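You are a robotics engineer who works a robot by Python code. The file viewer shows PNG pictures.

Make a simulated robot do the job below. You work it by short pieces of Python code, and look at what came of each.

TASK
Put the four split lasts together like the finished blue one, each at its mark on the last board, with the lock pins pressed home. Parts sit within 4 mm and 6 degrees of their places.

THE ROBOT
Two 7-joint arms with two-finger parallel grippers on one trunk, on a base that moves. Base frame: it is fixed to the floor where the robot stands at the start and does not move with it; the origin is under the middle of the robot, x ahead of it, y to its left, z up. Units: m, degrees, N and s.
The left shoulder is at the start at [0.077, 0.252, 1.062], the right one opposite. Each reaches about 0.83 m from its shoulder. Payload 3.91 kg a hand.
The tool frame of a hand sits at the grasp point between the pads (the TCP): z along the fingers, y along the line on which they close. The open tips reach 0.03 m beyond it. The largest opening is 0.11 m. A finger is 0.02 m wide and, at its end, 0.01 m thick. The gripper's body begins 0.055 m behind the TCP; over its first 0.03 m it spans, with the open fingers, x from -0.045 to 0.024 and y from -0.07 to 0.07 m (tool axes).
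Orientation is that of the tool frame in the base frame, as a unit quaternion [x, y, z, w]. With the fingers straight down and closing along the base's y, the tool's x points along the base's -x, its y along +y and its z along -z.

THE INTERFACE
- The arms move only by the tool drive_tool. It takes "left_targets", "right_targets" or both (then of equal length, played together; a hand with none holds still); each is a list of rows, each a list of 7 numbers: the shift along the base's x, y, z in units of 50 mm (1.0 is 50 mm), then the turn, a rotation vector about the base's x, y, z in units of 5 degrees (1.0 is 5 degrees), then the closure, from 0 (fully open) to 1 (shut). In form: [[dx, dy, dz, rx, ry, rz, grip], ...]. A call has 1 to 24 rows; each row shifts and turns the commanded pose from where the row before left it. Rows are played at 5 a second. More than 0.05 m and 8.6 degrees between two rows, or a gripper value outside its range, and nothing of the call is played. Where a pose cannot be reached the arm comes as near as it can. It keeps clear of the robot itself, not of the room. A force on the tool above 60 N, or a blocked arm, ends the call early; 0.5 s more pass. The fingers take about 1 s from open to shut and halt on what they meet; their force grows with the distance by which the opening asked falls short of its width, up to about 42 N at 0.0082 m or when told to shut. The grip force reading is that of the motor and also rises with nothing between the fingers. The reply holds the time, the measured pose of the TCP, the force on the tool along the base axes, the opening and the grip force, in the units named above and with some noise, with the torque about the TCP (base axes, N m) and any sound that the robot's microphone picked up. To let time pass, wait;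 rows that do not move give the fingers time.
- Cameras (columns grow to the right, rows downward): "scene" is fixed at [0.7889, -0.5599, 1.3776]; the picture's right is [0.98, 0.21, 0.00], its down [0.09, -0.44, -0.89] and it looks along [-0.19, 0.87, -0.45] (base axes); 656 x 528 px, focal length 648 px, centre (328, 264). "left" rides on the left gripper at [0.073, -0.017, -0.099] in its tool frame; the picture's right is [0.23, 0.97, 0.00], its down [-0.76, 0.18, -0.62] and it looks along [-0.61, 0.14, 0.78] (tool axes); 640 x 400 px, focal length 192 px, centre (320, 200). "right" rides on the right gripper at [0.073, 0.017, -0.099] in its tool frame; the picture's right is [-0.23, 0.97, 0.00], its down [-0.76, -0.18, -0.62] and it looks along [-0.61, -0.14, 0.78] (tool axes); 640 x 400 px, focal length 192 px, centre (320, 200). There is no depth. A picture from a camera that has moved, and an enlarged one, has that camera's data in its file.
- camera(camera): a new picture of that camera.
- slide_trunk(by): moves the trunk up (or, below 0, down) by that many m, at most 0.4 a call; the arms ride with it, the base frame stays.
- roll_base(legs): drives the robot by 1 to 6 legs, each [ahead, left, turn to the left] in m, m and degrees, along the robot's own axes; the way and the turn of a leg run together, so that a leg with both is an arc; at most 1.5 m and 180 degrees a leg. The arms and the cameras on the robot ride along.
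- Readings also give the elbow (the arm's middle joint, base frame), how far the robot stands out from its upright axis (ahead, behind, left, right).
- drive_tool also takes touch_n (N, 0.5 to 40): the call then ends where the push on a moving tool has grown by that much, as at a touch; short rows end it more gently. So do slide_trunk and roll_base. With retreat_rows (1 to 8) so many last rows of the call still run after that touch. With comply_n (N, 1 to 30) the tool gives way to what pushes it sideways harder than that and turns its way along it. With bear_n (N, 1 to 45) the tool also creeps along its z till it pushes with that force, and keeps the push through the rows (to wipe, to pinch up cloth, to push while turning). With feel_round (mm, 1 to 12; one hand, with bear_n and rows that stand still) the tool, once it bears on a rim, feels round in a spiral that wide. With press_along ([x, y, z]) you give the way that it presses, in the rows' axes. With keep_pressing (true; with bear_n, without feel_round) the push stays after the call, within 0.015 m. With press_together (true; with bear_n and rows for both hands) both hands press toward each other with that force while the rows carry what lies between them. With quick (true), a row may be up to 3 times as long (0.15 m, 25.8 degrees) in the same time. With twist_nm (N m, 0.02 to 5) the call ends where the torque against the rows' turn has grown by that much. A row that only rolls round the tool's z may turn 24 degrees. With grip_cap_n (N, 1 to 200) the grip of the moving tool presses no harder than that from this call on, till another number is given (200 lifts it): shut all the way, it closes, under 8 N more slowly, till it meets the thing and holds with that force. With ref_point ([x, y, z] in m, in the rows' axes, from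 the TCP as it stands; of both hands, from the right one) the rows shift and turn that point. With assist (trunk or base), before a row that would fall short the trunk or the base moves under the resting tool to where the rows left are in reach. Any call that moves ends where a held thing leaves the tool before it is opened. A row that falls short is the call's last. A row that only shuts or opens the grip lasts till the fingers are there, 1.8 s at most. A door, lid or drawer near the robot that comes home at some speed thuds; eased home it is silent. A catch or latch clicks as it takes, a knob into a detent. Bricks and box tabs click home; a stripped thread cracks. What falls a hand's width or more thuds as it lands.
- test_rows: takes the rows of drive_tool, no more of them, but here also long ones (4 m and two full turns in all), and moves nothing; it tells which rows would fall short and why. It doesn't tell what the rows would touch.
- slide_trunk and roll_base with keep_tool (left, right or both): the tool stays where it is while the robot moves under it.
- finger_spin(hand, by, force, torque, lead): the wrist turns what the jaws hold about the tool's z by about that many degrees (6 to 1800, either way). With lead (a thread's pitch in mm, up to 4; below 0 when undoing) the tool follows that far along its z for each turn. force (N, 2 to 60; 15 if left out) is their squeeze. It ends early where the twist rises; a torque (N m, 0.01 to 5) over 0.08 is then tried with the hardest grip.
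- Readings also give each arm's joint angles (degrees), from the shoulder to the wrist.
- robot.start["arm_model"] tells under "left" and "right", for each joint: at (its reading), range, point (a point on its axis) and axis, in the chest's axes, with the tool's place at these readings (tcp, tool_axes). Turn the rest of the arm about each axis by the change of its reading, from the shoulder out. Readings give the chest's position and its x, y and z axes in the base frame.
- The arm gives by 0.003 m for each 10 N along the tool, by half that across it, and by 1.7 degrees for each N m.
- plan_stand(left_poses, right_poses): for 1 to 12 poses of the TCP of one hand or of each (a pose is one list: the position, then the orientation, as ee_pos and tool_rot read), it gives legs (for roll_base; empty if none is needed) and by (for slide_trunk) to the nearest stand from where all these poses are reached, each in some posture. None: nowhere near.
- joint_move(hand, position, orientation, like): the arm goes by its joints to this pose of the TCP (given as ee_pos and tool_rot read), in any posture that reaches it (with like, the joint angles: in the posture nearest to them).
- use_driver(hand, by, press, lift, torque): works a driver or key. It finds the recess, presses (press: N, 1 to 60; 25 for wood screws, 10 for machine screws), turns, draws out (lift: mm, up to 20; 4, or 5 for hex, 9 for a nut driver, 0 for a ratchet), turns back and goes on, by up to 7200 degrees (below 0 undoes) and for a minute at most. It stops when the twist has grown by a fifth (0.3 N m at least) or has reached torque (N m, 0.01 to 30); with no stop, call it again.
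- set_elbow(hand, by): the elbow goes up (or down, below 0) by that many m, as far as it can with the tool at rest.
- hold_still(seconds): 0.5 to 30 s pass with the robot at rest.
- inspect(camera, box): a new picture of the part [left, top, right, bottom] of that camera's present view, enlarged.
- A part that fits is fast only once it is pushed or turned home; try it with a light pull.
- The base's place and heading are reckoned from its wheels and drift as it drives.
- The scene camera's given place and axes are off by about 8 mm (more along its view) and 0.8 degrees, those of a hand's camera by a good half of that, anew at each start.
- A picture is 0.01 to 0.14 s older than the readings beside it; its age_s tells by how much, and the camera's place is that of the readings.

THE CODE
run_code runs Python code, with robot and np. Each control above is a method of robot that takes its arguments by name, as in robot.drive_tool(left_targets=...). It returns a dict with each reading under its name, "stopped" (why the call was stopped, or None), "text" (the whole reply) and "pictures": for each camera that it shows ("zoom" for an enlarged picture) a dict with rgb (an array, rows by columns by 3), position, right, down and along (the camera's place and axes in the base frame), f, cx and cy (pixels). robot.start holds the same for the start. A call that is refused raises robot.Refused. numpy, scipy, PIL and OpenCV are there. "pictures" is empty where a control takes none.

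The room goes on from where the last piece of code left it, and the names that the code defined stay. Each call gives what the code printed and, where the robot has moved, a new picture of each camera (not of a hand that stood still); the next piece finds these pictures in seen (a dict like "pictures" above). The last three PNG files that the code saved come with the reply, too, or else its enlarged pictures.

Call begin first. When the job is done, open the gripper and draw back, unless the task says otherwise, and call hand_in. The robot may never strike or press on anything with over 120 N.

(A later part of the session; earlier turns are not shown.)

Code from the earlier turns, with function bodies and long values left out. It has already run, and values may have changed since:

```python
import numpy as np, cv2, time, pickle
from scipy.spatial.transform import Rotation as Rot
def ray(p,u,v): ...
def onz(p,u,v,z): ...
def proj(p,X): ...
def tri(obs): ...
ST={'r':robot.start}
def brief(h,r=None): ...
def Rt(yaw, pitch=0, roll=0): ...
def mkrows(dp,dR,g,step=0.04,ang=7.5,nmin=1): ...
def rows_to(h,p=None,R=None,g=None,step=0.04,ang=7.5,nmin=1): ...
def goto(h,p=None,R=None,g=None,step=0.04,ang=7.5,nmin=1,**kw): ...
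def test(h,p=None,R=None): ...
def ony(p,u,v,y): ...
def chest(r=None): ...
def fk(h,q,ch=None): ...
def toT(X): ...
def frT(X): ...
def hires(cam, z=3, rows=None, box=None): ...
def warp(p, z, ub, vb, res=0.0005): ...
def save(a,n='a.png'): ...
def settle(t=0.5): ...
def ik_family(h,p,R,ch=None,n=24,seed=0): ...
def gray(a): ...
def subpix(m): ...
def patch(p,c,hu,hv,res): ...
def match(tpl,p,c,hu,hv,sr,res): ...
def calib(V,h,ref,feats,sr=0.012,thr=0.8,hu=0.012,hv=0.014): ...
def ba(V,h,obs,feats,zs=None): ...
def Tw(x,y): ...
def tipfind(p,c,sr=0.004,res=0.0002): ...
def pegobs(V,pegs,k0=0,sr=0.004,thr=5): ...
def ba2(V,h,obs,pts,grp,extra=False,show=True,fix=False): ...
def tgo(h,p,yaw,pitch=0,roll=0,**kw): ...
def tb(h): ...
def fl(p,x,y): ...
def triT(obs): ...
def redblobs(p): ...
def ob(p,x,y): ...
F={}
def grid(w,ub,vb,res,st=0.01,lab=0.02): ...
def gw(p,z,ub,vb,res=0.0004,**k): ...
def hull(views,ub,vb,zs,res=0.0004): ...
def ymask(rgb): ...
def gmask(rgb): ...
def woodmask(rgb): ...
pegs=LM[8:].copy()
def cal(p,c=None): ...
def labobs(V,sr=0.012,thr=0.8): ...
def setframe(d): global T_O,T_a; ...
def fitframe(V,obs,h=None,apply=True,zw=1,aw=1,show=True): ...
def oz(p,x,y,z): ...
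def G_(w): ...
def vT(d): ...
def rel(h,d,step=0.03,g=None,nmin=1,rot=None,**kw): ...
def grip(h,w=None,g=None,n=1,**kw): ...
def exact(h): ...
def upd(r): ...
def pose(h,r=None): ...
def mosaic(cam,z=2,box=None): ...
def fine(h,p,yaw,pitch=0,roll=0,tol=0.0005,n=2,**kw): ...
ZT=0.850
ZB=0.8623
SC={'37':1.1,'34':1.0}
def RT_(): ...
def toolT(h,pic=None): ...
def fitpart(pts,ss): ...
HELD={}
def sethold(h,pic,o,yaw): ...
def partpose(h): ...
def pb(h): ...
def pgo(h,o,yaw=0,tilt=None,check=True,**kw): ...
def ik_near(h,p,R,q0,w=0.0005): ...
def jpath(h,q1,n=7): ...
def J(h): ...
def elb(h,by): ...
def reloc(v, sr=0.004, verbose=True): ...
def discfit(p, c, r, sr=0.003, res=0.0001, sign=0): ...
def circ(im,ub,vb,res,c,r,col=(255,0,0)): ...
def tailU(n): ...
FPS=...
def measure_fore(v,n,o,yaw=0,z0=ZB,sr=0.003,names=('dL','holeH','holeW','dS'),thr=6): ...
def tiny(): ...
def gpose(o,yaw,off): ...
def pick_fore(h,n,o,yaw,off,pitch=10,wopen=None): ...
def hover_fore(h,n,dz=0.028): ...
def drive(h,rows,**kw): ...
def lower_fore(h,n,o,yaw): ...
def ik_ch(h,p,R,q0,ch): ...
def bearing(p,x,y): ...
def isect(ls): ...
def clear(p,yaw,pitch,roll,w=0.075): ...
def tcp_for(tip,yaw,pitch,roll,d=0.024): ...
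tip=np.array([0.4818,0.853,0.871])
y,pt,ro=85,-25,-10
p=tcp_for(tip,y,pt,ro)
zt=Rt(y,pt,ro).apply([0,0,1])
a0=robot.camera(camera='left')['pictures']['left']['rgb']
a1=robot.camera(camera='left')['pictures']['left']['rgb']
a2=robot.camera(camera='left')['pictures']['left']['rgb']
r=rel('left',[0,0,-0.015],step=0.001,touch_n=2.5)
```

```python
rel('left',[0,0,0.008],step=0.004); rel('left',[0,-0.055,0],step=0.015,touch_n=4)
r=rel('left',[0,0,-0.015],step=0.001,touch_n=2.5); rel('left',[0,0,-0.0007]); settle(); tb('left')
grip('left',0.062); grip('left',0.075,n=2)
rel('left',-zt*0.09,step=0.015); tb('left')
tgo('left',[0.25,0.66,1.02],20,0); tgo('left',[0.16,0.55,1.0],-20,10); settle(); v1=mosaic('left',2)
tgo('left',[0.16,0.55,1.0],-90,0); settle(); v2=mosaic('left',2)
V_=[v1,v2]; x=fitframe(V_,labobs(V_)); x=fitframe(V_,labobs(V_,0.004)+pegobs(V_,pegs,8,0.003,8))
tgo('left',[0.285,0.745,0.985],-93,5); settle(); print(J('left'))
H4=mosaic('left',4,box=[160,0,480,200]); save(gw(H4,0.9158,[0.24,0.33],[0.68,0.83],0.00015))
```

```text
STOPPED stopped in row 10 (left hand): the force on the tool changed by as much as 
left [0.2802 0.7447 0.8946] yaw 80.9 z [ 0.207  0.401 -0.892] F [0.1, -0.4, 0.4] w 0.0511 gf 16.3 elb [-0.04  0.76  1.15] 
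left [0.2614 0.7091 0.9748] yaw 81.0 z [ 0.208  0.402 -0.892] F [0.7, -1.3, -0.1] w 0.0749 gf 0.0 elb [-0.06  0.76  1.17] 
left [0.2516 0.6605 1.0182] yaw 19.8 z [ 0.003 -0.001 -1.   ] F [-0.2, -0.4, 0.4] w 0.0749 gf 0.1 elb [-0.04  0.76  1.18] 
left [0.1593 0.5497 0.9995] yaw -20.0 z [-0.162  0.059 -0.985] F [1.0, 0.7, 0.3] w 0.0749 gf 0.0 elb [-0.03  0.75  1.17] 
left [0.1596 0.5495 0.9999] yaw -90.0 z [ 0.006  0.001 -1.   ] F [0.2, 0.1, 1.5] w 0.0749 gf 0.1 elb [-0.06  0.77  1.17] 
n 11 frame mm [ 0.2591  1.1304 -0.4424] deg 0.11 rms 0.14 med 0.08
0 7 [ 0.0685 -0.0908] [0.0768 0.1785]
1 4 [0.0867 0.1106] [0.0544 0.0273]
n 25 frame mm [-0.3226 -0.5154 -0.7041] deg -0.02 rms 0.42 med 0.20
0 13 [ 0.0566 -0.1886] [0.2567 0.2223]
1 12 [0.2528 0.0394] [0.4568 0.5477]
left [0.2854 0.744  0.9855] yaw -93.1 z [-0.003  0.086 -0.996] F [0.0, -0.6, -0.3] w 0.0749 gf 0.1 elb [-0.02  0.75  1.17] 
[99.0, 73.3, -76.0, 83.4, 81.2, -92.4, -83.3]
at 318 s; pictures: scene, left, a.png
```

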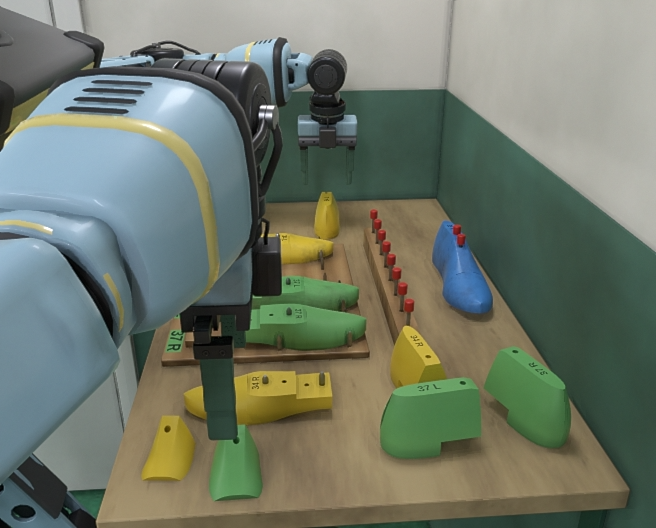

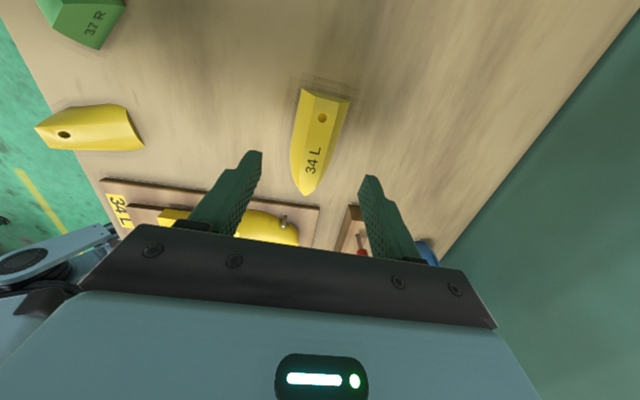

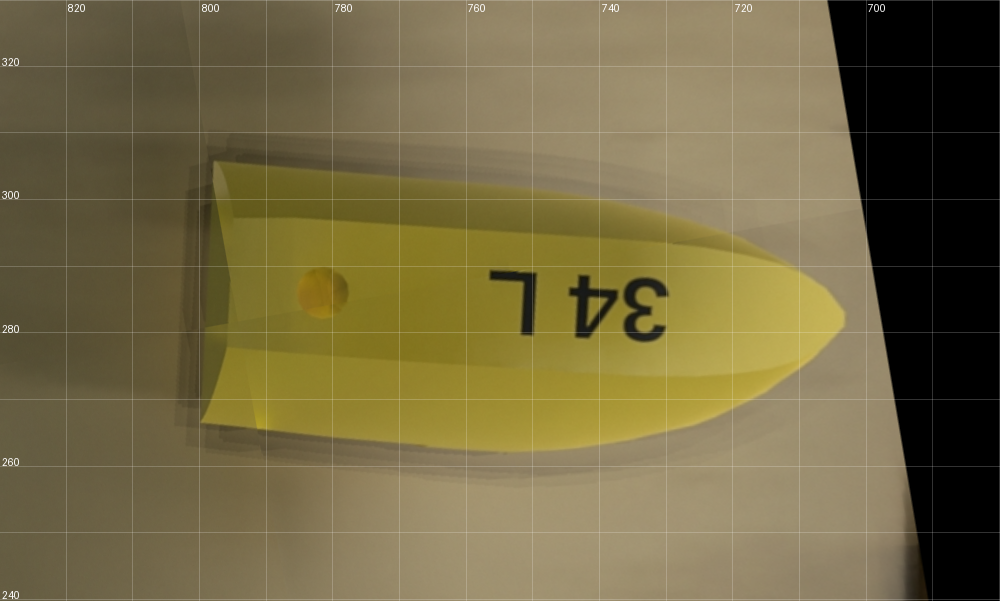

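```python
HH={'34':dict(top=0.0658,ovh=0.0165,front=0.0137,blk=0.0114),'37':dict(top=0.0724,ovh=0.0180,front=0.0148,blk=0.0123)}
def grasp_heel(h,n,o,yaw,tyaw,pitch=0,cap=35):
    k=SC[n[:2]]; tip=gpose([o[0],o[1],ZT],yaw,[-0.029*k,0,HH[n[:2]]['ovh']+0.006]); p=tcp_for(tip,tyaw,pitch,0,0.027)
    fine(h,p+[0,0,0.05],tyaw,pitch)
    r=goto(h,frT(p),step=0.005,touch_n=3); tb(h)
    if r['stopped']: return None
    grip(h,g=1.0,grip_cap_n=cap); grip(h,g=1.0,n=3); tb(h)
    return mosaic(h,4,box=[240,0,400,200]) 
def lwarp(p,o,yaw,z,xb,yb,res=0.00015,st=0.005,lab=0.01):
    # overhead picture in a part's own frame: up = +x (front), left = +y
    xs=np.arange(xb[1],xb[0],-res)-res/2; ys=np.arange(yb[1],yb[0],-res)-res/2
    XX,YY=np.meshgrid(xs,ys,indexing='ij'); L_=np.stack([XX.ravel(),YY.ravel(),np.zeros(XX.size)],1)
    X=frT(Rot.from_euler('z',yaw,degrees=True).apply(L_)+[o[0],o[1],z]); q=proj(cal(p),X)-0.5
    w=cv2.remap(p['rgb'],q[:,0].reshape(XX.shape).astype('f'),q[:,1].reshape(XX.shape).astype('f'),cv2.INTER_LINEAR)
    return grid(w,xb,yb,res,st,lab)
o,yaw=[0.2860,0.7816],87.15
g0=grasp_heel('left','34L',o,yaw,yaw-180,0)
print(discfit(g0,[o[0],o[1],ZT+0.0658],0.0036,sr=0.004))
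save(np.hstack([lwarp(g0,o,yaw,ZT+z,[-0.04,0.03],[-0.035,0.035],0.000125) for z in (0.0658,0.0165)]))
```

```text
left [0.2842 0.7533 0.9501] yaw -92.6 z [-0.    -0.005 -1.   ] F [-0.2, -0.3, -0.2] w 0.0749 gf 0.0 elb [-0.03  0.75  1.16] 
left [0.2834 0.754  0.8994] yaw -92.6 z [-0.002 -0.006 -1.   ] F [-0.3, -0.2, -0.5] w 0.0749 gf 0.0 elb [-0.02  0.75  1.15] 
left [0.2834 0.7542 0.8994] yaw -92.6 z [-0.001 -0.005 -1.   ] F [0.5, -0.2, -0.6] w 0.0497 gf 33.7 elb [-0.02  0.75  1.15] 
(array([0.2826, 0.7804, 0.9158]), np.float64(8.20331746618453), np.float64(0.004032), array([319.6597, 731.2976]))
at 324 s; pictures: scene, left, a.png
```

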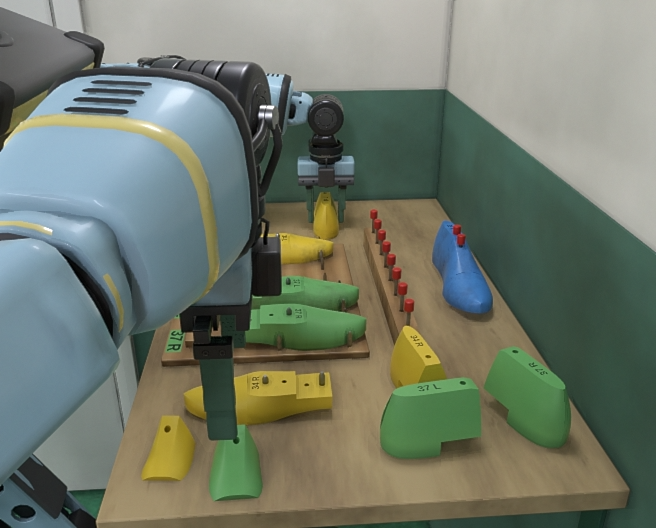

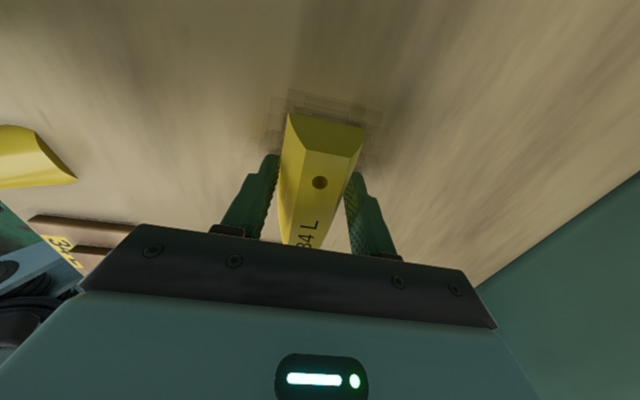

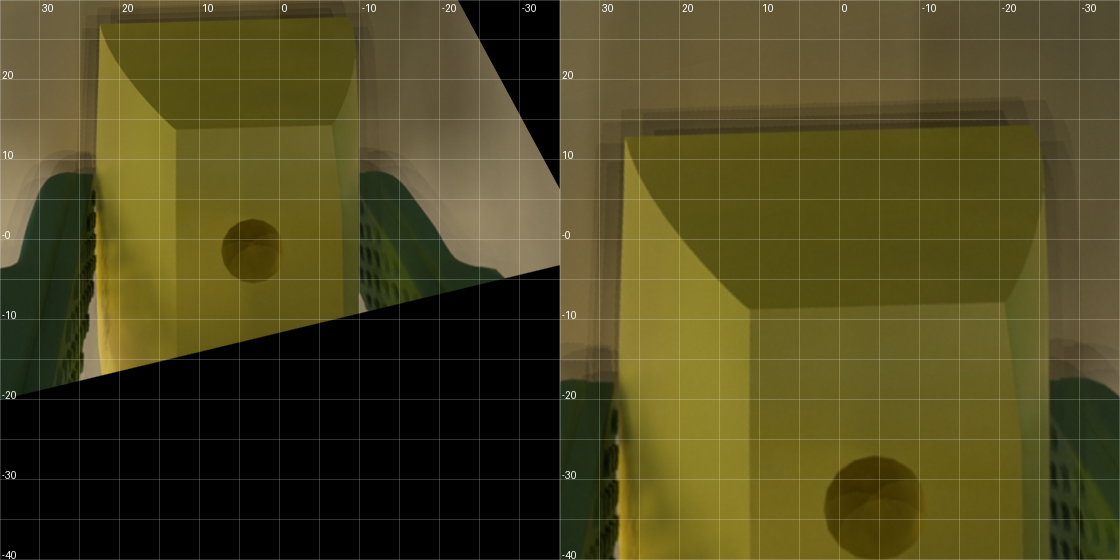

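```python
def adj(o,yaw,dx,dy,dyaw): return gpose([o[0],o[1],0],yaw,[dx,dy,0])[:2],yaw+dyaw
o2,y2=adj(o,yaw,-0.0008,0.0034,1.7); sethold('left',g0,[o2[0],o2[1],ZT],y2); HELD['leftpic']=g0
FORE={'34L':(np.array([0.1023,0.6011]),-0.2),'37L':(np.array([0.1092,0.4108]),0.3),'37R':(np.array([0.1085,0.3160]),0.3)}
def feat(n,nm,fo=None):
    o,y=fo or FORE[n]; s,h=FPS[n[:2]][nm]; return gpose([o[0],o[1],ZB],y,[s,0,h])
def heel_target(n,fo=None):
    p=feat(n,'holeH',fo); p[2]=ZB+HH[n[:2]]['blk']; return p
def see_fore(v,n,names=('holeW','dS'),sr=0.004):
    d=[]
    for nm in names:
        c=feat(n,nm); X,sc,rr,uv=discfit(v,c,0.0021 if nm[0]=='d' else 0.0031,sr=sr); print('  ',nm,((X-c)*1000).round(1),round(sc,1))
        if sc>5: d.append(X-c)
    return np.mean(d,0)
rel('left',[0,0,0.015],step=0.005); settle(); tb('left')
rel('left',[0,0,0.07]); 
tgo('left',[0.2,0.64,0.985],-130,0); print(J('left'))
tg=heel_target('34L'); pgo('left',tg+[0,0,0.05],FORE['34L'][1]); tb('left'); print(J('left'))
pgo('left',tg+[0,0,0.026],FORE['34L'][1]); settle()
v=mosaic('left',4,box=[240,0,400,200]); d=see_fore(v,'34L'); pb('left'); save(v['rgb'])
```

```text
tcp in part [-0.0273 -0.001   0.0496]
left [0.2848 0.7538 0.9144] yaw -92.6 z [-0.001 -0.005 -1.   ] F [0.6, 0.0, -2.1] w 0.0497 gf 33.4 elb [-0.02  0.75  1.15] 
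left [0.2016 0.6393 0.9844] yaw -129.9 z [ 0.005  0.    -1.   ] F [0.4, 0.5, -1.0] w 0.0497 gf 33.4 elb [-0.08  0.77  1.18] 
[94.4, 83.9, -73.9, 114.1, 87.7, -89.4, -99.6]
part [0.1326 0.6002 0.9244] ypr [-0.19  0.35 -0.09] F [0.0, -0.1, -2.1] w 0.0497
left [0.1056 0.5994 0.9742] yaw 178.4 z [-0.011 -0.002 -1.   ] F [0.0, -0.1, -2.1] w 0.0497 gf 34.1 elb [-0.15  0.77  1.19] 
[90.9, 96.0, -74.2, 135.6, 88.1, -85.1, -141.3]
part [0.1323 0.6017 0.8986] ypr [-0.37 -0.21 -0.15] F [-0.1, -0.6, -2.9] w 0.0497
   holeW [ 1.6 -0.4  0. ] 15.1
   dS [ 2.1 -0.3  0. ] 21.6
part [0.1318 0.6019 0.8994] ypr [-0.29 -0.28 -0.18] F [-0.2, 0.5, -2.8] w 0.0497
at 331 s; pictures: scene, left, a.png
```

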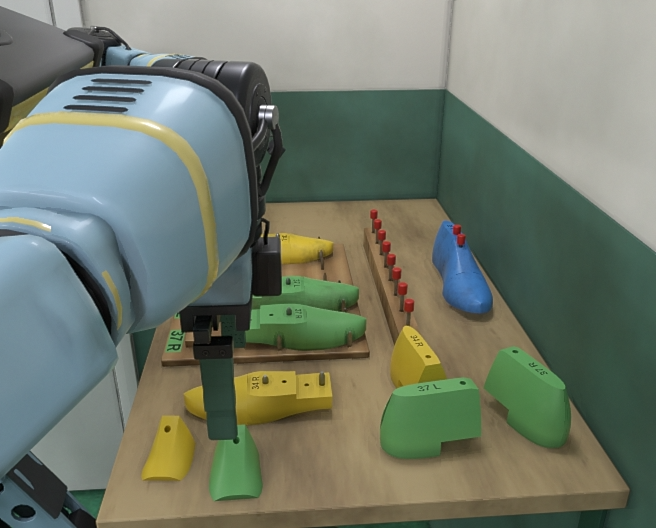

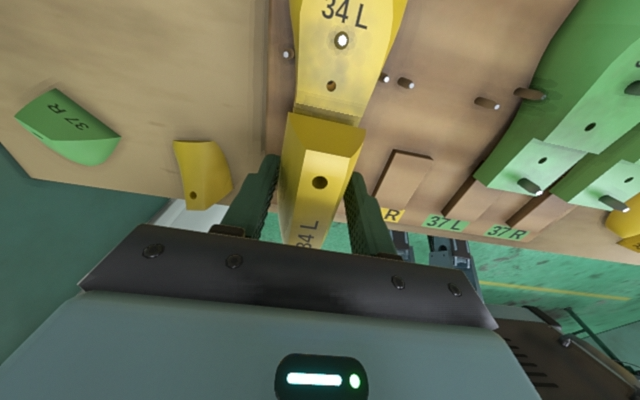

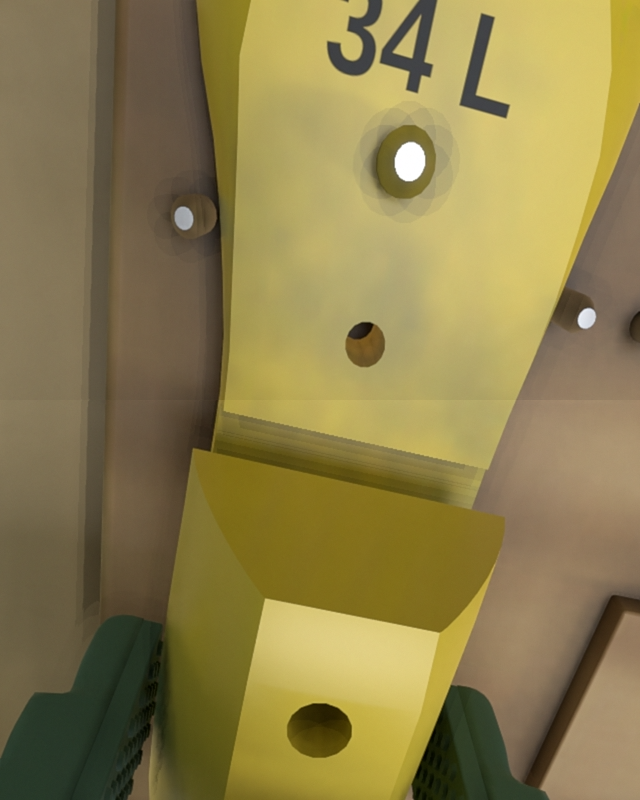

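```python
def align_heel(h,n,dz,names=('holeW','dS'),back=0.0003):
    for i in range(3):
        v=mosaic(h,4,box=[240,0,400,200]); d=see_fore(v,n,names); o,Rp=partpose(h)
        e=heel_target(n)+d+[-back,0,dz]-o; print('err',(e*1000).round(1),Rp.as_euler('ZYX',degrees=True).round(2))
        if np.linalg.norm(e[:2])<0.0005 or i==2: break
        rel(h,e,step=0.002); settle()
    fo=FORE[n]; oo=feat(n,'holeH')+d
    save(np.hstack([lwarp(v,oo,fo[1],z,[-0.005,0.035],[-0.035,0.035],0.000125) for z in (feat(n,'holeW')[2],o[2]+HH[n[:2]]['ovh'])]))
    return v
v=align_heel('left','34L',0.022)
```

```text
holeW [ 1.6 -0.4  0. ] 15.4
   dS [ 2.1 -0.3  0. ] 21.5
err [ 2.5 -1.2 -3.7] [-0.29 -0.28 -0.18]
   holeW [ 1.4 -1.   0. ] 15.0
   dS [ 1.7 -0.9  0. ] 21.5
err [-0.9 -0.1  0.3] [-0.34 -0.24 -0.2 ]
   holeW [ 1.3 -0.4  0. ] 14.5
   dS [ 1.5 -0.2  0. ] 21.5
err [0.7 0.8 0.4] [-0.31 -0.17 -0.16]
at 333 s; pictures: scene, left, a.png
```

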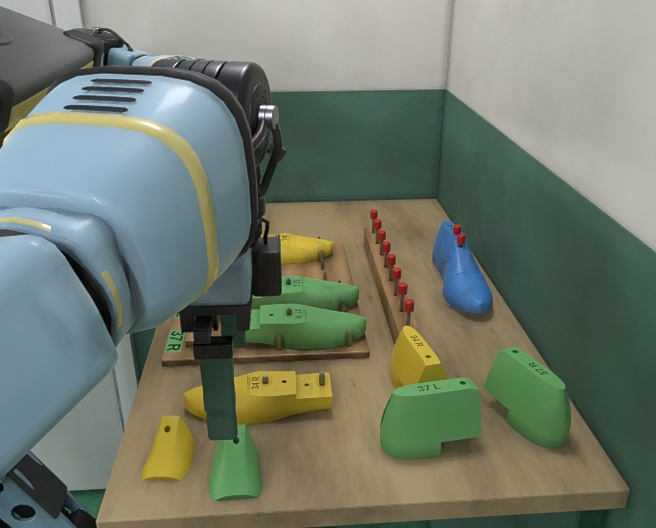

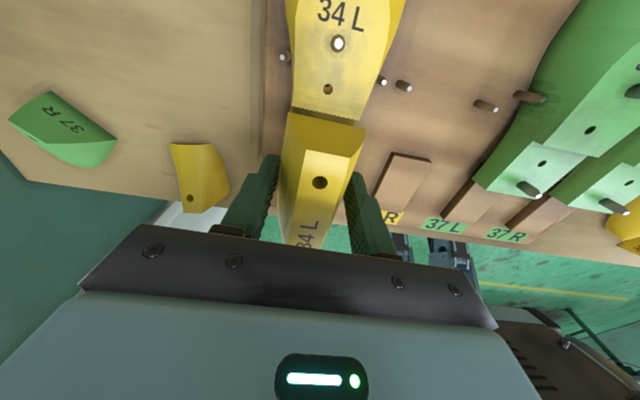

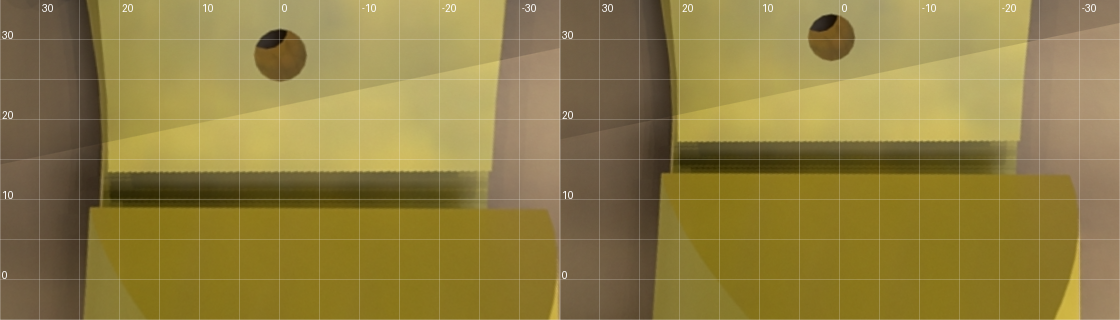

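```python
def FT(h): return RT_().inv().apply(ST['r'][h+'_contact_force']).round(1)
def TT(h): return RT_().inv().apply(ST['r'][h+'_torque']).round(2)
def creep(h,zt,step=0.003,touch=5,lat=(0,0)):
    first=True
    while True:
        z=partpose(h)[0][2]; dz=max(zt-z,-step)
        if dz>-0.0004: break
        r=rel(h,[lat[0]*first,lat[1]*first,dz],step=0.001,touch_n=touch); first=False
        o,Rp=partpose(h); print('  ',(o*1000).round(1),'F',FT(h),'T',TT(h))
        if r['stopped'] or FT(h)[2]>touch or np.linalg.norm(FT(h)[:2])>6: return False
    return True
tg=heel_target('34L'); print(tg)
creep('left',tg[2]-0.002,lat=(0,0.0005)); settle(); print(FT('left'))
v=mosaic('left',4,box=[240,0,400,200]); d=see_fore(v,'34L'); save(v['rgb'])
```

```text
[0.1327 0.601  0.8737]
   [134.3 600.5 893.2] F [ 0.2 -0.3 -1.7] T [-0.02 -0.02  0.02]
   [134.7 601.  890.5] F [ 0.1  0.4 -0.1] T [0.01 0.01 0.01]
STOPPED stopped in row 3 (left hand): the force on the tool changed by as much as w
   [134.5 601.5 890.5] F [0.5 0.1 0.4] T [ 0.09  0.01 -0.01]
[0.4 0.8 0.6]
   holeW [ 1.1 -0.5  0. ] 15.3
   dS [ 1.5 -0.3  0. ] 21.4
at 337 s; pictures: scene, left, a.png
```

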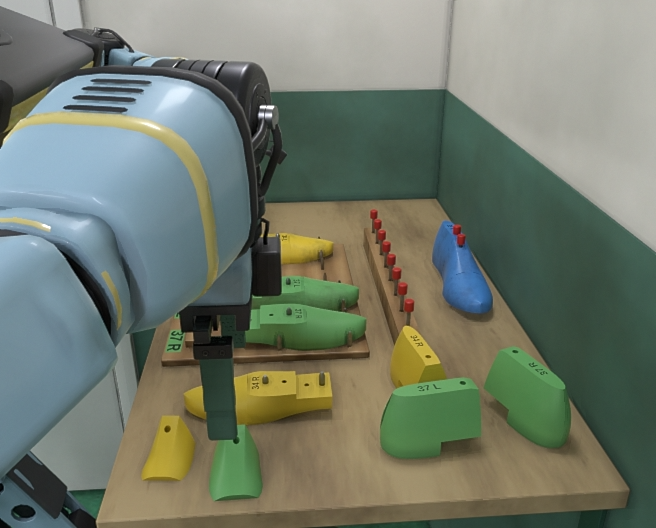

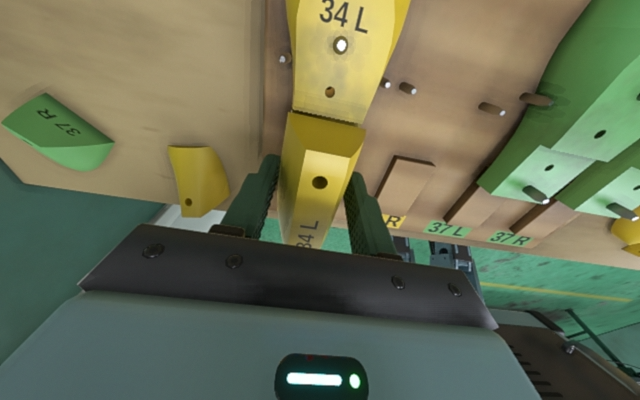

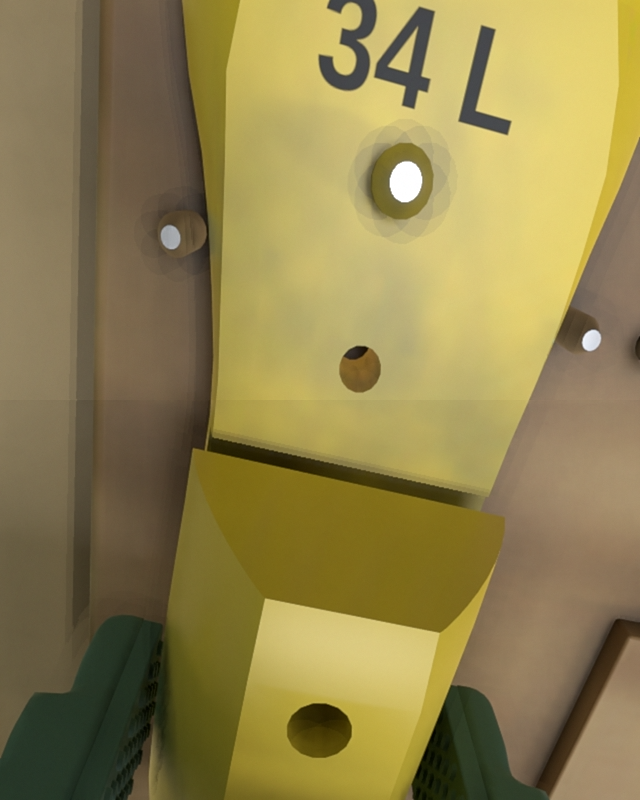

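```python
rel('left',[0,0,0.0015]); rel('left',[-0.0014,-0.0003,0]); pb('left')
creep('left',tg[2]-0.002); settle(); print(FT('left'))
v=mosaic('left',4,box=[240,0,400,200]); d=see_fore(v,'34L'); save(v['rgb'])
```

```text
part [0.1327 0.6002 0.8918] ypr [-0.33 -0.25 -0.14] F [0.4, -0.2, -1.3] w 0.0497
   [132.2 600.4 888.8] F [ 0.8 -0.1 -1.4] T [ 0.   -0.02  0.01]
   [132.5 599.3 885.2] F [ 1.3 -0.9 -2.1] T [ 0.02 -0.02  0.  ]
   [133.1 599.8 882.9] F [-0.4 -0.2 -1.9] T [ 0.01 -0.01 -0.02]
   [133.1 600.1 879.1] F [ 1.2 -0.3 -2.6] T [-0.05 -0.08 -0.04]
   [132.4 600.  875.9] F [-0.7 -0.2 -1.7] T [ 0.02 -0.07 -0.01]
STOPPED stopped in row 3 (left hand): the force on the tool changed by as much as w
   [132.8 600.3 874.4] F [-0.1 -0.3 -2. ] T [-0.01 -0.02  0.01]
[ 0.2 -0.2 -1.4]
   holeW [ 0.9 -0.1  0. ] 14.7
   dS [1.1 0.  0. ] 21.6
at 345 s; pictures: scene, left, a.png
```

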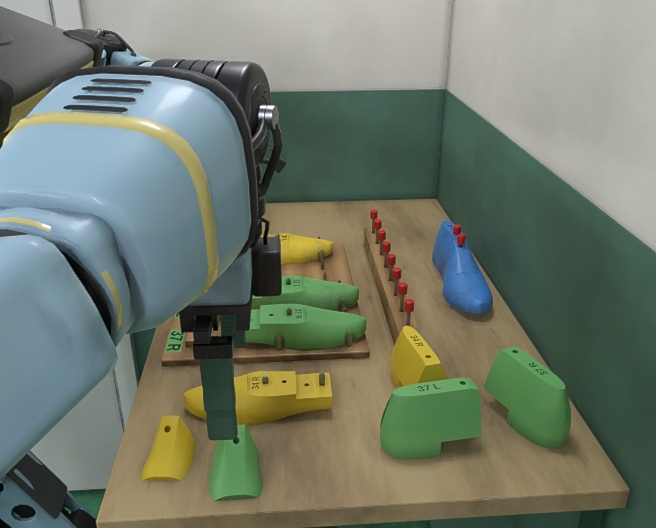

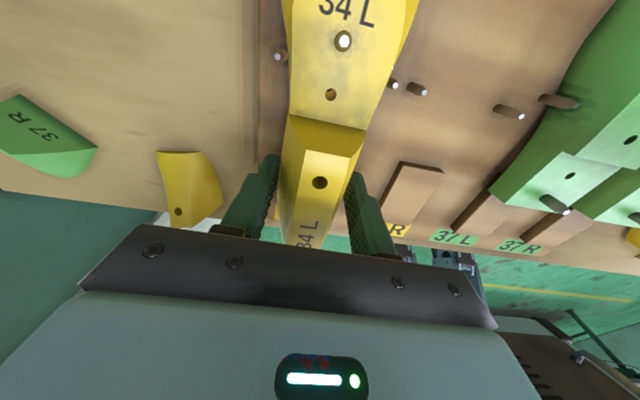

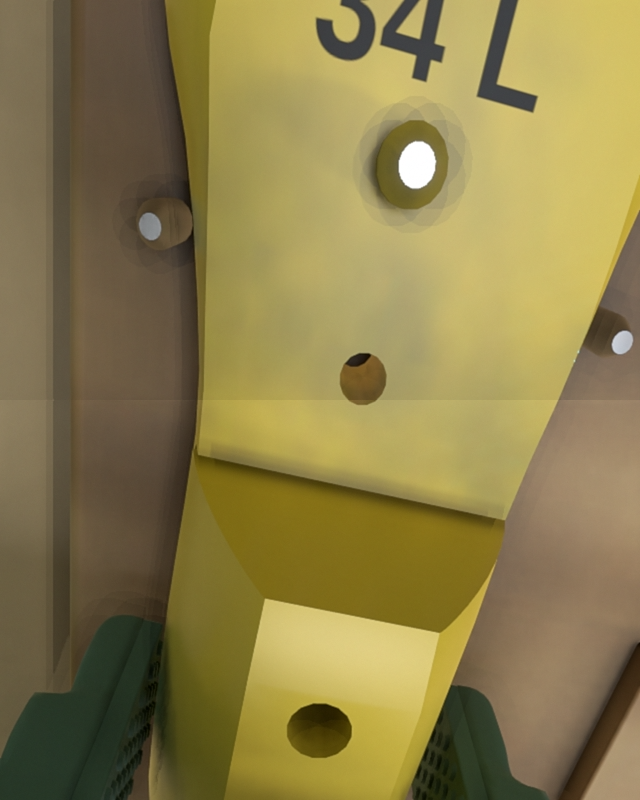

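```python
rel('left',[0,0,-0.003],step=0.001); settle(); pb('left'); print(FT('left'))
rel('left',[0,0,0.002],step=0.001); settle(); print(FT('left'))
grip('left',0.060); grip('left',0.066,n=2)
rel('left',[0,0,0.07],step=0.01,touch_n=4) 
tgo('left',[0.13,0.60,1.0],-150,0); tgo('left',[0.19,0.60,1.0],-60,0); tgo('left',[0.19,0.612,1.0],0,10); settle(); print(J('left'))
v=reloc(mosaic('left',2)); measure_fore(v,'34L',FORE['34L'][0],names=('holeW','dS'))
print(discfit(v,[0.1327,0.601,ZB+0.0114+0.0658],0.0039))
v4=mosaic('left',4,box=[240,0,400,200]); save(v4['rgb'])
```

```text
part [0.1333 0.6002 0.874 ] ypr [-0.38 -0.31 -0.34] F [-1.2, 1.1, 5.7] w 0.0497
[-0.8  1.4  5.7]
[-0.5  0.2  1.8]
left [0.1312 0.5994 1.0006] yaw -150.0 z [ 0.002  0.005 -1.   ] F [0.1, 0.3, -0.1] w 0.0657 gf 0.1 elb [-0.12  0.78  1.19] 
left [0.19   0.5994 1.0008] yaw -59.9 z [ 0.002 -0.004 -1.   ] F [0.4, 0.1, -0.1] w 0.0657 gf 0.1 elb [-0.07  0.76  1.17] 
left [0.1905 0.613  0.9999] yaw -0.2 z [-0.175  0.005 -0.985] F [1.0, 0.6, -0.1] w 0.0657 gf 0.0 elb [-0.05  0.76  1.17] 
[91.2, 77.5, -67.5, 112.4, 92.6, -102.6, 34.7]
reloc n 8 [ 1.1 -0.5  1. ] [ 0.14  0.21 -0.1 ] rms 0.15
   holeW [0.1606 0.6008 0.8965] 9.7
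   dS [0.184  0.6007 0.9065] 7.0
scale 1.0107713048631837 origin [0.1021 0.6011] yaw -0.3234606507134681
(array([0.1325, 0.6001, 0.9395]), np.float64(12.742545697227866), np.float64(0.0036659999999999996), array([619.6469, 191.6262]))
at 360 s; pictures: scene, left, a.png
```

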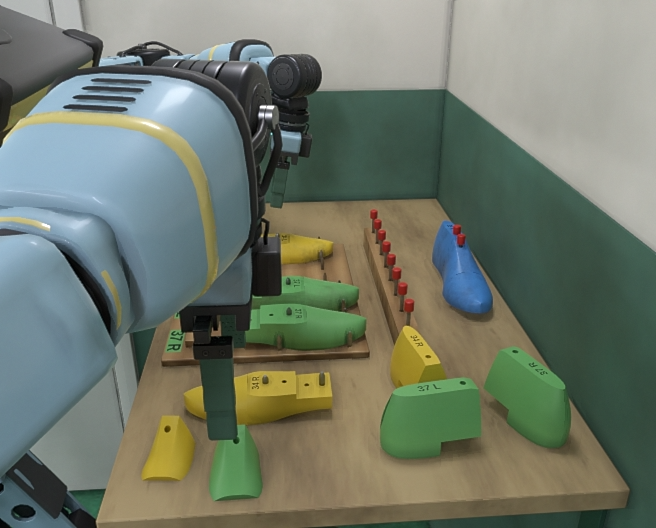

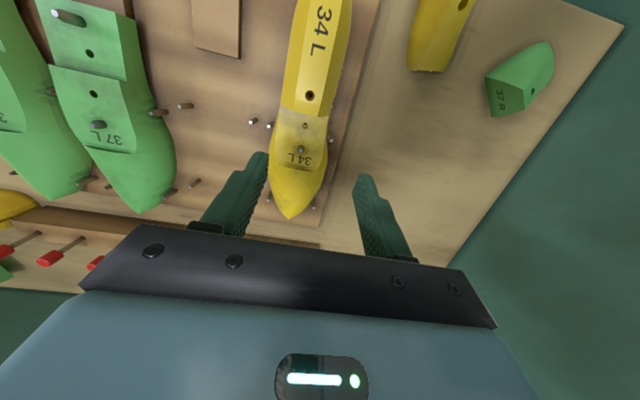

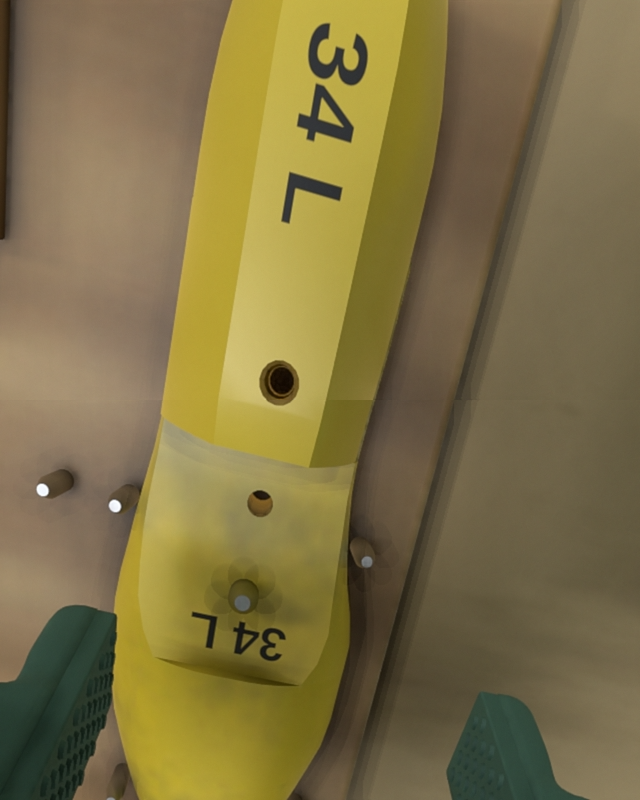

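```python
tgo('left',[0.075,0.715,0.98],0,0,g=G_(0.07)); settle(); print(J('left')); K1=mosaic('left',4,box=[240,50,560,250])
tgo('left',[0.10,0.73,0.98],-70,0); settle(); print(J('left')); K2=mosaic('left',4,box=[140,0,460,200])
save(K1['rgb'],'a.png'); save(K2['rgb'],'b.png')
```

```text
left [0.0748 0.7147 0.9807] yaw 0.2 z [ 0.003 -0.007 -1.   ] F [0.0, -1.1, 0.4] w 0.0698 gf 0.0 elb [-0.22  0.76  1.23] 
[87.3, 110.8, -76.0, 124.2, 92.4, -77.9, 14.8]
left [0.0991 0.7277 0.9796] yaw -70.0 z [ 0.003 -0.003 -1.   ] F [0.4, -0.2, 0.3] w 0.0698 gf 0.1 elb [-0.2   0.77  1.23] 
[85.8, 106.8, -73.6, 118.7, 92.5, -78.9, -56.8]
at 365 s; pictures: scene, left, a.png, b.png
```

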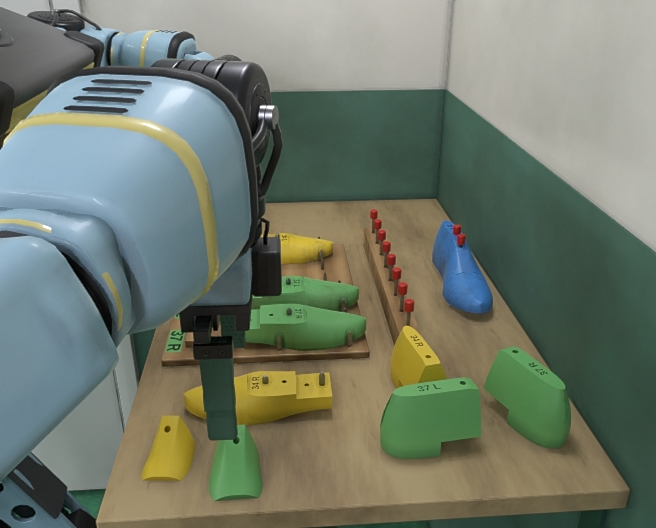

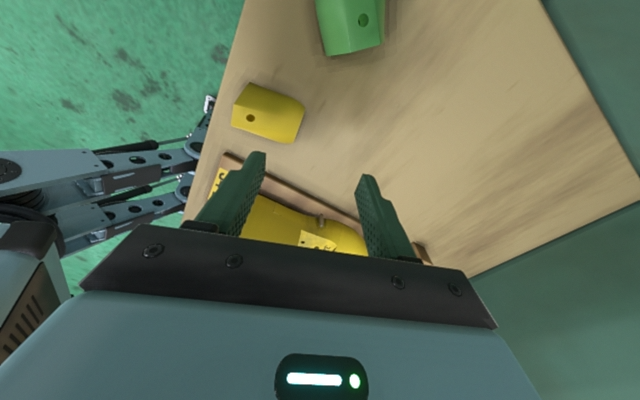

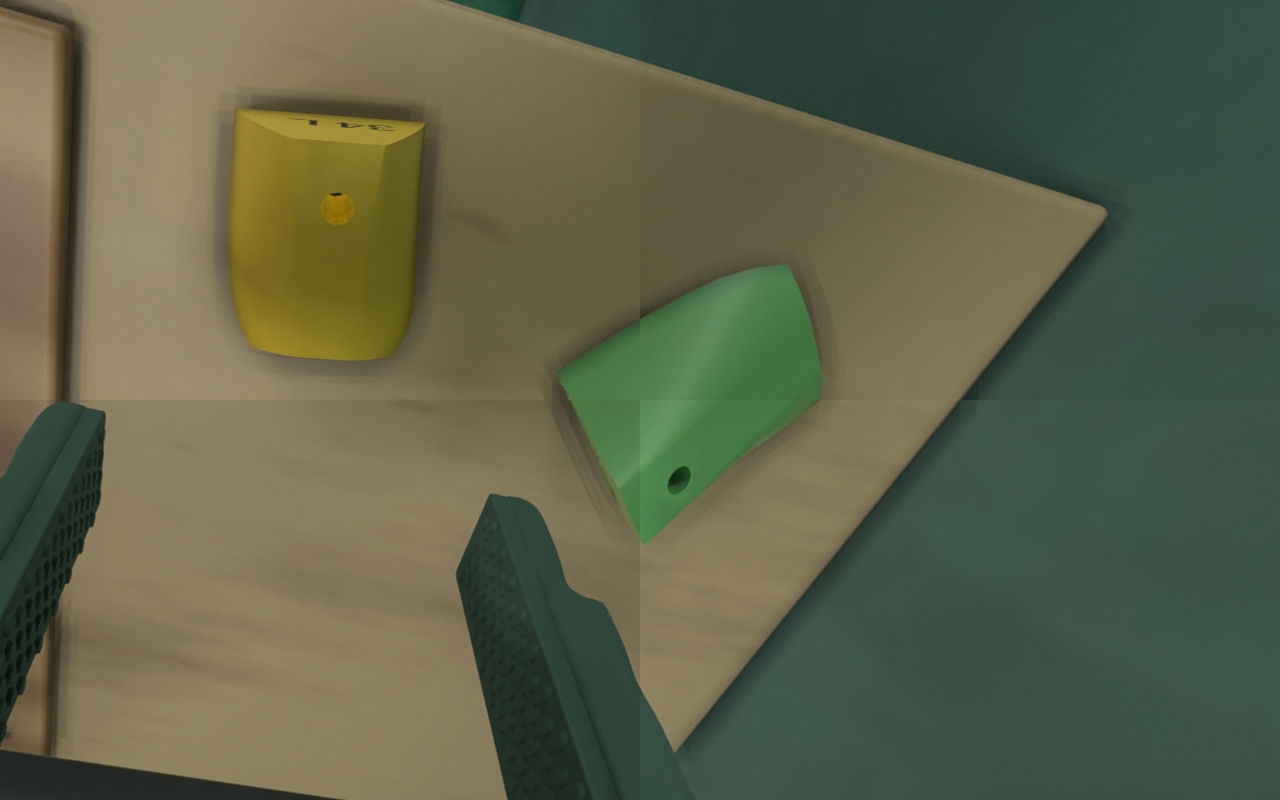

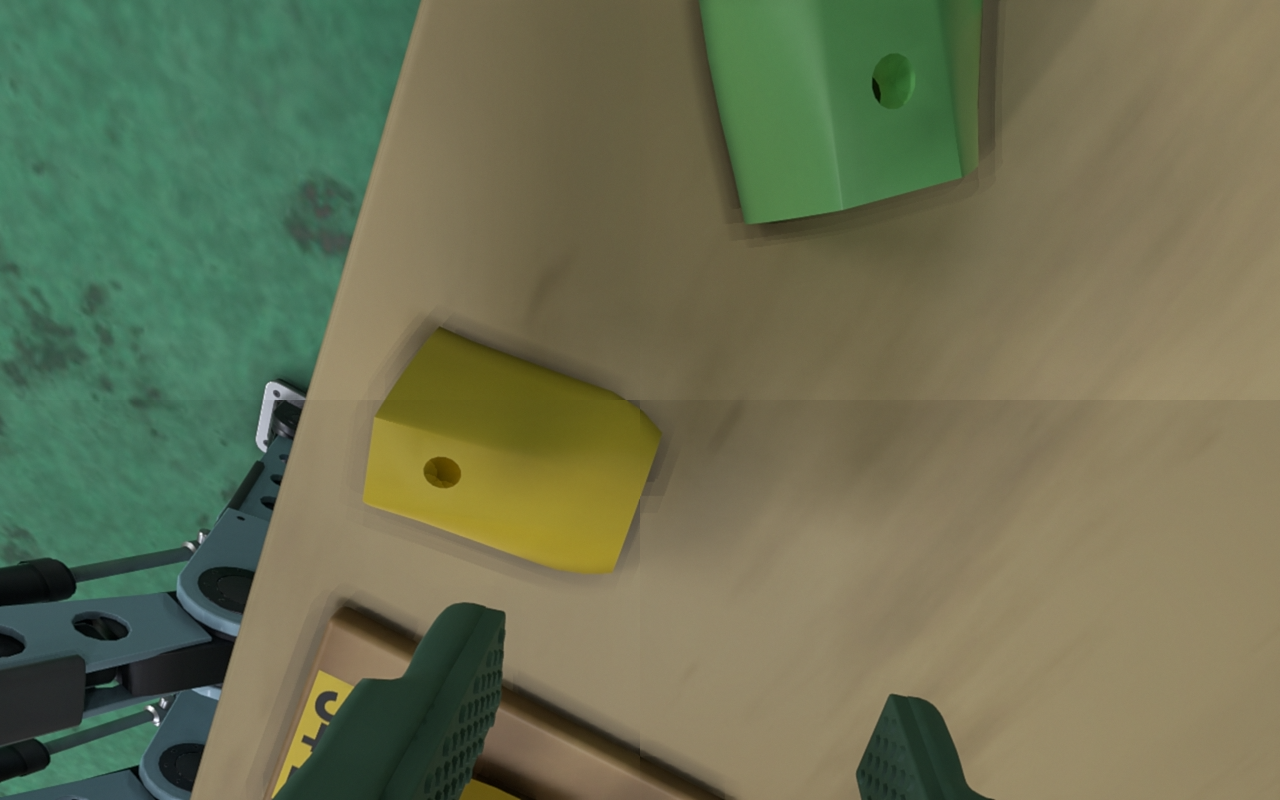

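```python
for n,a,b in [('Y hole',(337.5,208.5),(442,472)),('Y botL',(425.5,123),(439,326.5)),('Y topL',(386,145),(375,418)),('Y topR',(290,138),(363.5,502)),('Y frontL',(392,357),(661,436)),('Y frontR',(254,349),(613,572)),
  ('G hole',(679,480),(893.5,81)),('G bot1',(559,376),(747,224)),('G top1',(617,489),(843,209)),('G top2',(646,544),(962,177))]:
    F[n]=triT([ob(K1,*a),ob(K2,*b)]); print(n,F[n])
print(oz(K1,237,108.5,0.85),oz(K1,425.5,123,0.85))
print('G',oz(K2,978,168,0.85),oz(K2,747,224,0.85),oz(K1,788,265,0.85),oz(K1,822,398,0.85))
tiny()
```

```text
Y hole (array([0.0357, 0.7144, 0.8831]), array([0.3, 0.3]))
Y botL (array([0.0182, 0.7331, 0.8498]), array([0.3, 0.3]))
Y topL (array([0.0203, 0.7205, 0.8908]), array([0.1, 0.1]))
Y topR (array([0.0237, 0.701 , 0.8901]), array([0.3, 0.3]))
Y frontL (array([0.077 , 0.7421, 0.8516]), array([0.2, 0.2]))
Y frontR (array([0.0843, 0.7019, 0.8519]), array([0.2, 0.2]))
G hole (array([0.0789, 0.8235, 0.887 ]), array([0.3, 0.3]))
G bot1 (array([0.0702, 0.7922, 0.8529]), array([0.1, 0.1]))
G top1 (array([0.0821, 0.8041, 0.8943]), array([0.4, 0.4]))
G top2 (array([0.0965, 0.8197, 0.8952]), array([0.1, 0.1]))
[0.0265 0.6865 0.85  ] [0.0184 0.7329 0.85  ]
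G [0.1078 0.829  0.85  ] [0.0703 0.7922 0.85  ] [0.0266 0.8413 0.85  ] [0.0585 0.8752 0.85  ]
at 365 s; pictures: z.png
```

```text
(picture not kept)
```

```python
WG={'34':dict(hz=0.0332,back=0.0142,top=0.0405),'37':dict(hz=0.0365,back=0.0157,top=0.0446)}
def grasp_wedge(h,n,o,yaw,pitch=0,roll=0,cap=20,x=0.003,tipz=0.0025):
    k=SC[n[:2]]; sg=1 if n[2]=='R' else -1
    tip=gpose([o[0],o[1],ZT],yaw,[x,sg*0.002*k,tipz+0.002+0.01*abs(np.sin(np.radians(pitch)))]); p=tcp_for(tip,yaw,pitch,roll,0.029)
    fine(h,p+[0,0,0.045],yaw,pitch,roll)
    r=goto(h,frT(p+[0,0,0.006]),step=0.005,touch_n=3)
    if r['stopped']: return None
    r=goto(h,frT(p),step=0.001,touch_n=3); tb(h)
    if r['stopped']: return None
    grip(h,g=1.0,grip_cap_n=cap); grip(h,g=1.0,n=3); tb(h)
    return mosaic(h,4,box=[240,50,400,250])
def wshow(g0,n,o,yaw,z0=ZT):
    w=WG[n[:2]]
    save(np.hstack([lwarp(g0,o,yaw,z0+z,[-0.025,0.025],[-0.035,0.035],0.000125) for z in (w['hz'],0)]))
o,yaw=[0.0360,0.7144],9.9
tgo('left',[0.06,0.715,0.96],0,0,g=G_(0.066))
g0=grasp_wedge('left','34L',o,yaw); print(J('left')); wshow(g0,'34L',o,yaw)
```

```text
left [0.0597 0.716  0.9607] yaw -0.0 z [-0.006  0.005 -1.   ] F [-0.3, 0.8, 1.0] w 0.0658 gf 0.1 elb [-0.23  0.76  1.24] 
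left [0.0398 0.7131 0.9285] yaw 9.8 z [ 0.001 -0.003 -1.   ] F [0.4, -0.1, -0.1] w 0.0658 gf 0.0 elb [-0.24  0.76  1.24] 
left [0.0387 0.7141 0.8849] yaw 9.8 z [ 0.002 -0.003 -1.   ] F [0.6, -0.1, -0.3] w 0.0658 gf 0.0 elb [-0.22  0.77  1.24] 
left [0.0388 0.7135 0.885 ] yaw 9.8 z [ 0.    -0.004 -1.   ] F [-0.4, 0.8, -0.2] w 0.0485 gf 19.3 elb [-0.22  0.77  1.24] 
[82.1, 110.6, -92.0, 125.2, 80.9, -59.9, 26.9]
at 373 s; pictures: scene, left, a.png
```

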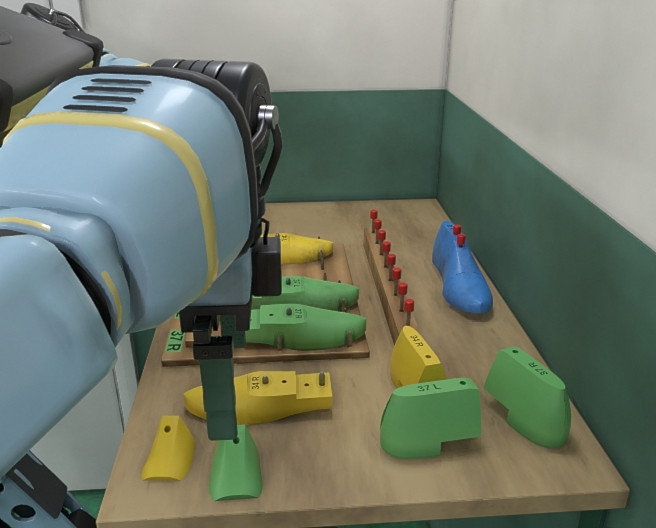

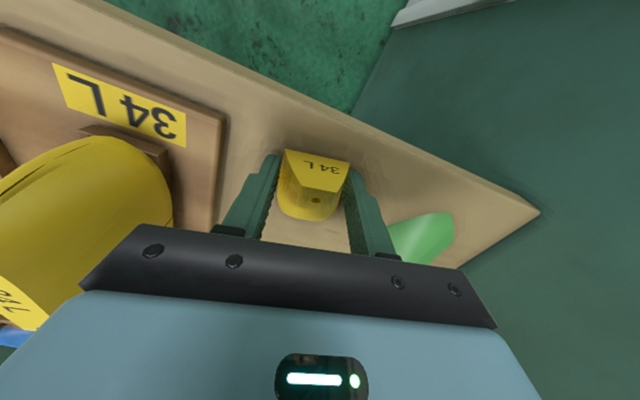

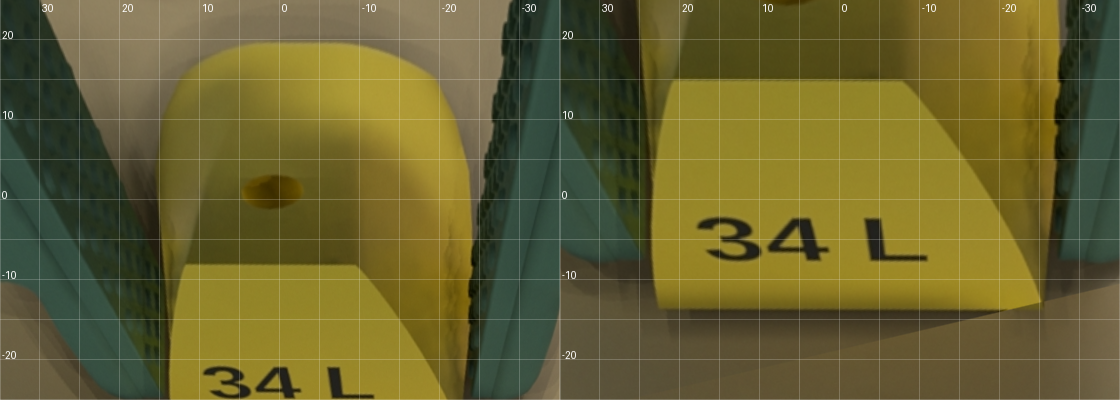

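```python
def wedge_target(n): return feat(n,'holeW')
def heelhole(n):
    p=feat(n,'holeH'); p[2]=ZB+HH[n[:2]]['blk']+HH[n[:2]]['top']; return p
def see_heel(v,n,sr=0.004):
    c=heelhole(n); X,sc,rr,uv=discfit(v,c,0.0038,sr=sr); print('   heel hole',((X-c)*1000).round(1),round(sc,1),rr); return X-c
def wview(h,n):
    v=mosaic(h,4,box=[240,50,400,250]); d=see_heel(v,n); o,Rp=partpose(h)
    e=wedge_target(n)+d-o; print('err',(e*1000).round(1),Rp.as_euler('ZYX',degrees=True).round(2))
    oo=heelhole(n)+d; w=WG[n[:2]]
    save(np.hstack([lwarp(v,oo,FORE[n][1],z,[-0.005,0.04],[-0.03,0.03],0.000125) for z in (oo[2]-0.003,o[2]+w['top'])]+[cv2.resize(v['rgb'],(288,360))[:360]]) if True else 0)
    return e
o2,y2=adj(o,yaw,0.00045,0.0009,-0.2); sethold('left',g0,[o2[0],o2[1],ZT],y2); HELD['leftpic']=g0
FORE['34L']=(np.array([0.1021,0.6008]),-0.3)
rel('left',[0,0,0.015],step=0.005); settle(); tb('left'); rel('left',[0.05,0,0.09])
tg=wedge_target('34L'); pgo('left',tg+[0.005,0,0.06],FORE['34L'][1]); print(J('left'))
pgo('left',tg+[0.004,0,0.03],FORE['34L'][1],step=0.01); pgo('left',tg+[0.004,0,0.015],FORE['34L'][1],step=0.004,touch_n=3); settle()
e=wview('left','34L')
```

```text
tcp in part [ 0.0018 -0.0019  0.0349]
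left [0.0385 0.7133 0.8993] yaw 9.8 z [ 0.002  0.002 -1.   ] F [-0.2, 0.3, -0.3] w 0.0422 gf 19.3 elb [-0.23  0.76  1.24] 
part [0.1658 0.5999 0.9568] ypr [-0.27 -0.45 -0.04] F [-0.3, 0.8, -0.4] w 0.0422
[87.6, 85.5, -66.9, 124.8, 88.1, -90.1, 39.0]
part [0.1644 0.6012 0.9255] ypr [-0.3   0.03 -0.1 ] F [-0.5, -0.9, -1.7] w 0.0422
STOPPED stopped in row 4 (left hand): the force on the tool changed by as much as w
part [0.1639 0.5998 0.9174] ypr [-0.28 -0.   -0.01] F [-0.6, -0.7, 4.9] w 0.0383
   heel hole [-0.4 -2.1  0. ] 10.9 0.003344
err [ -3.9  -1.5 -21.6] [-0.27  0.27  0.11]
at 380 s; pictures: scene, left, a.png
```

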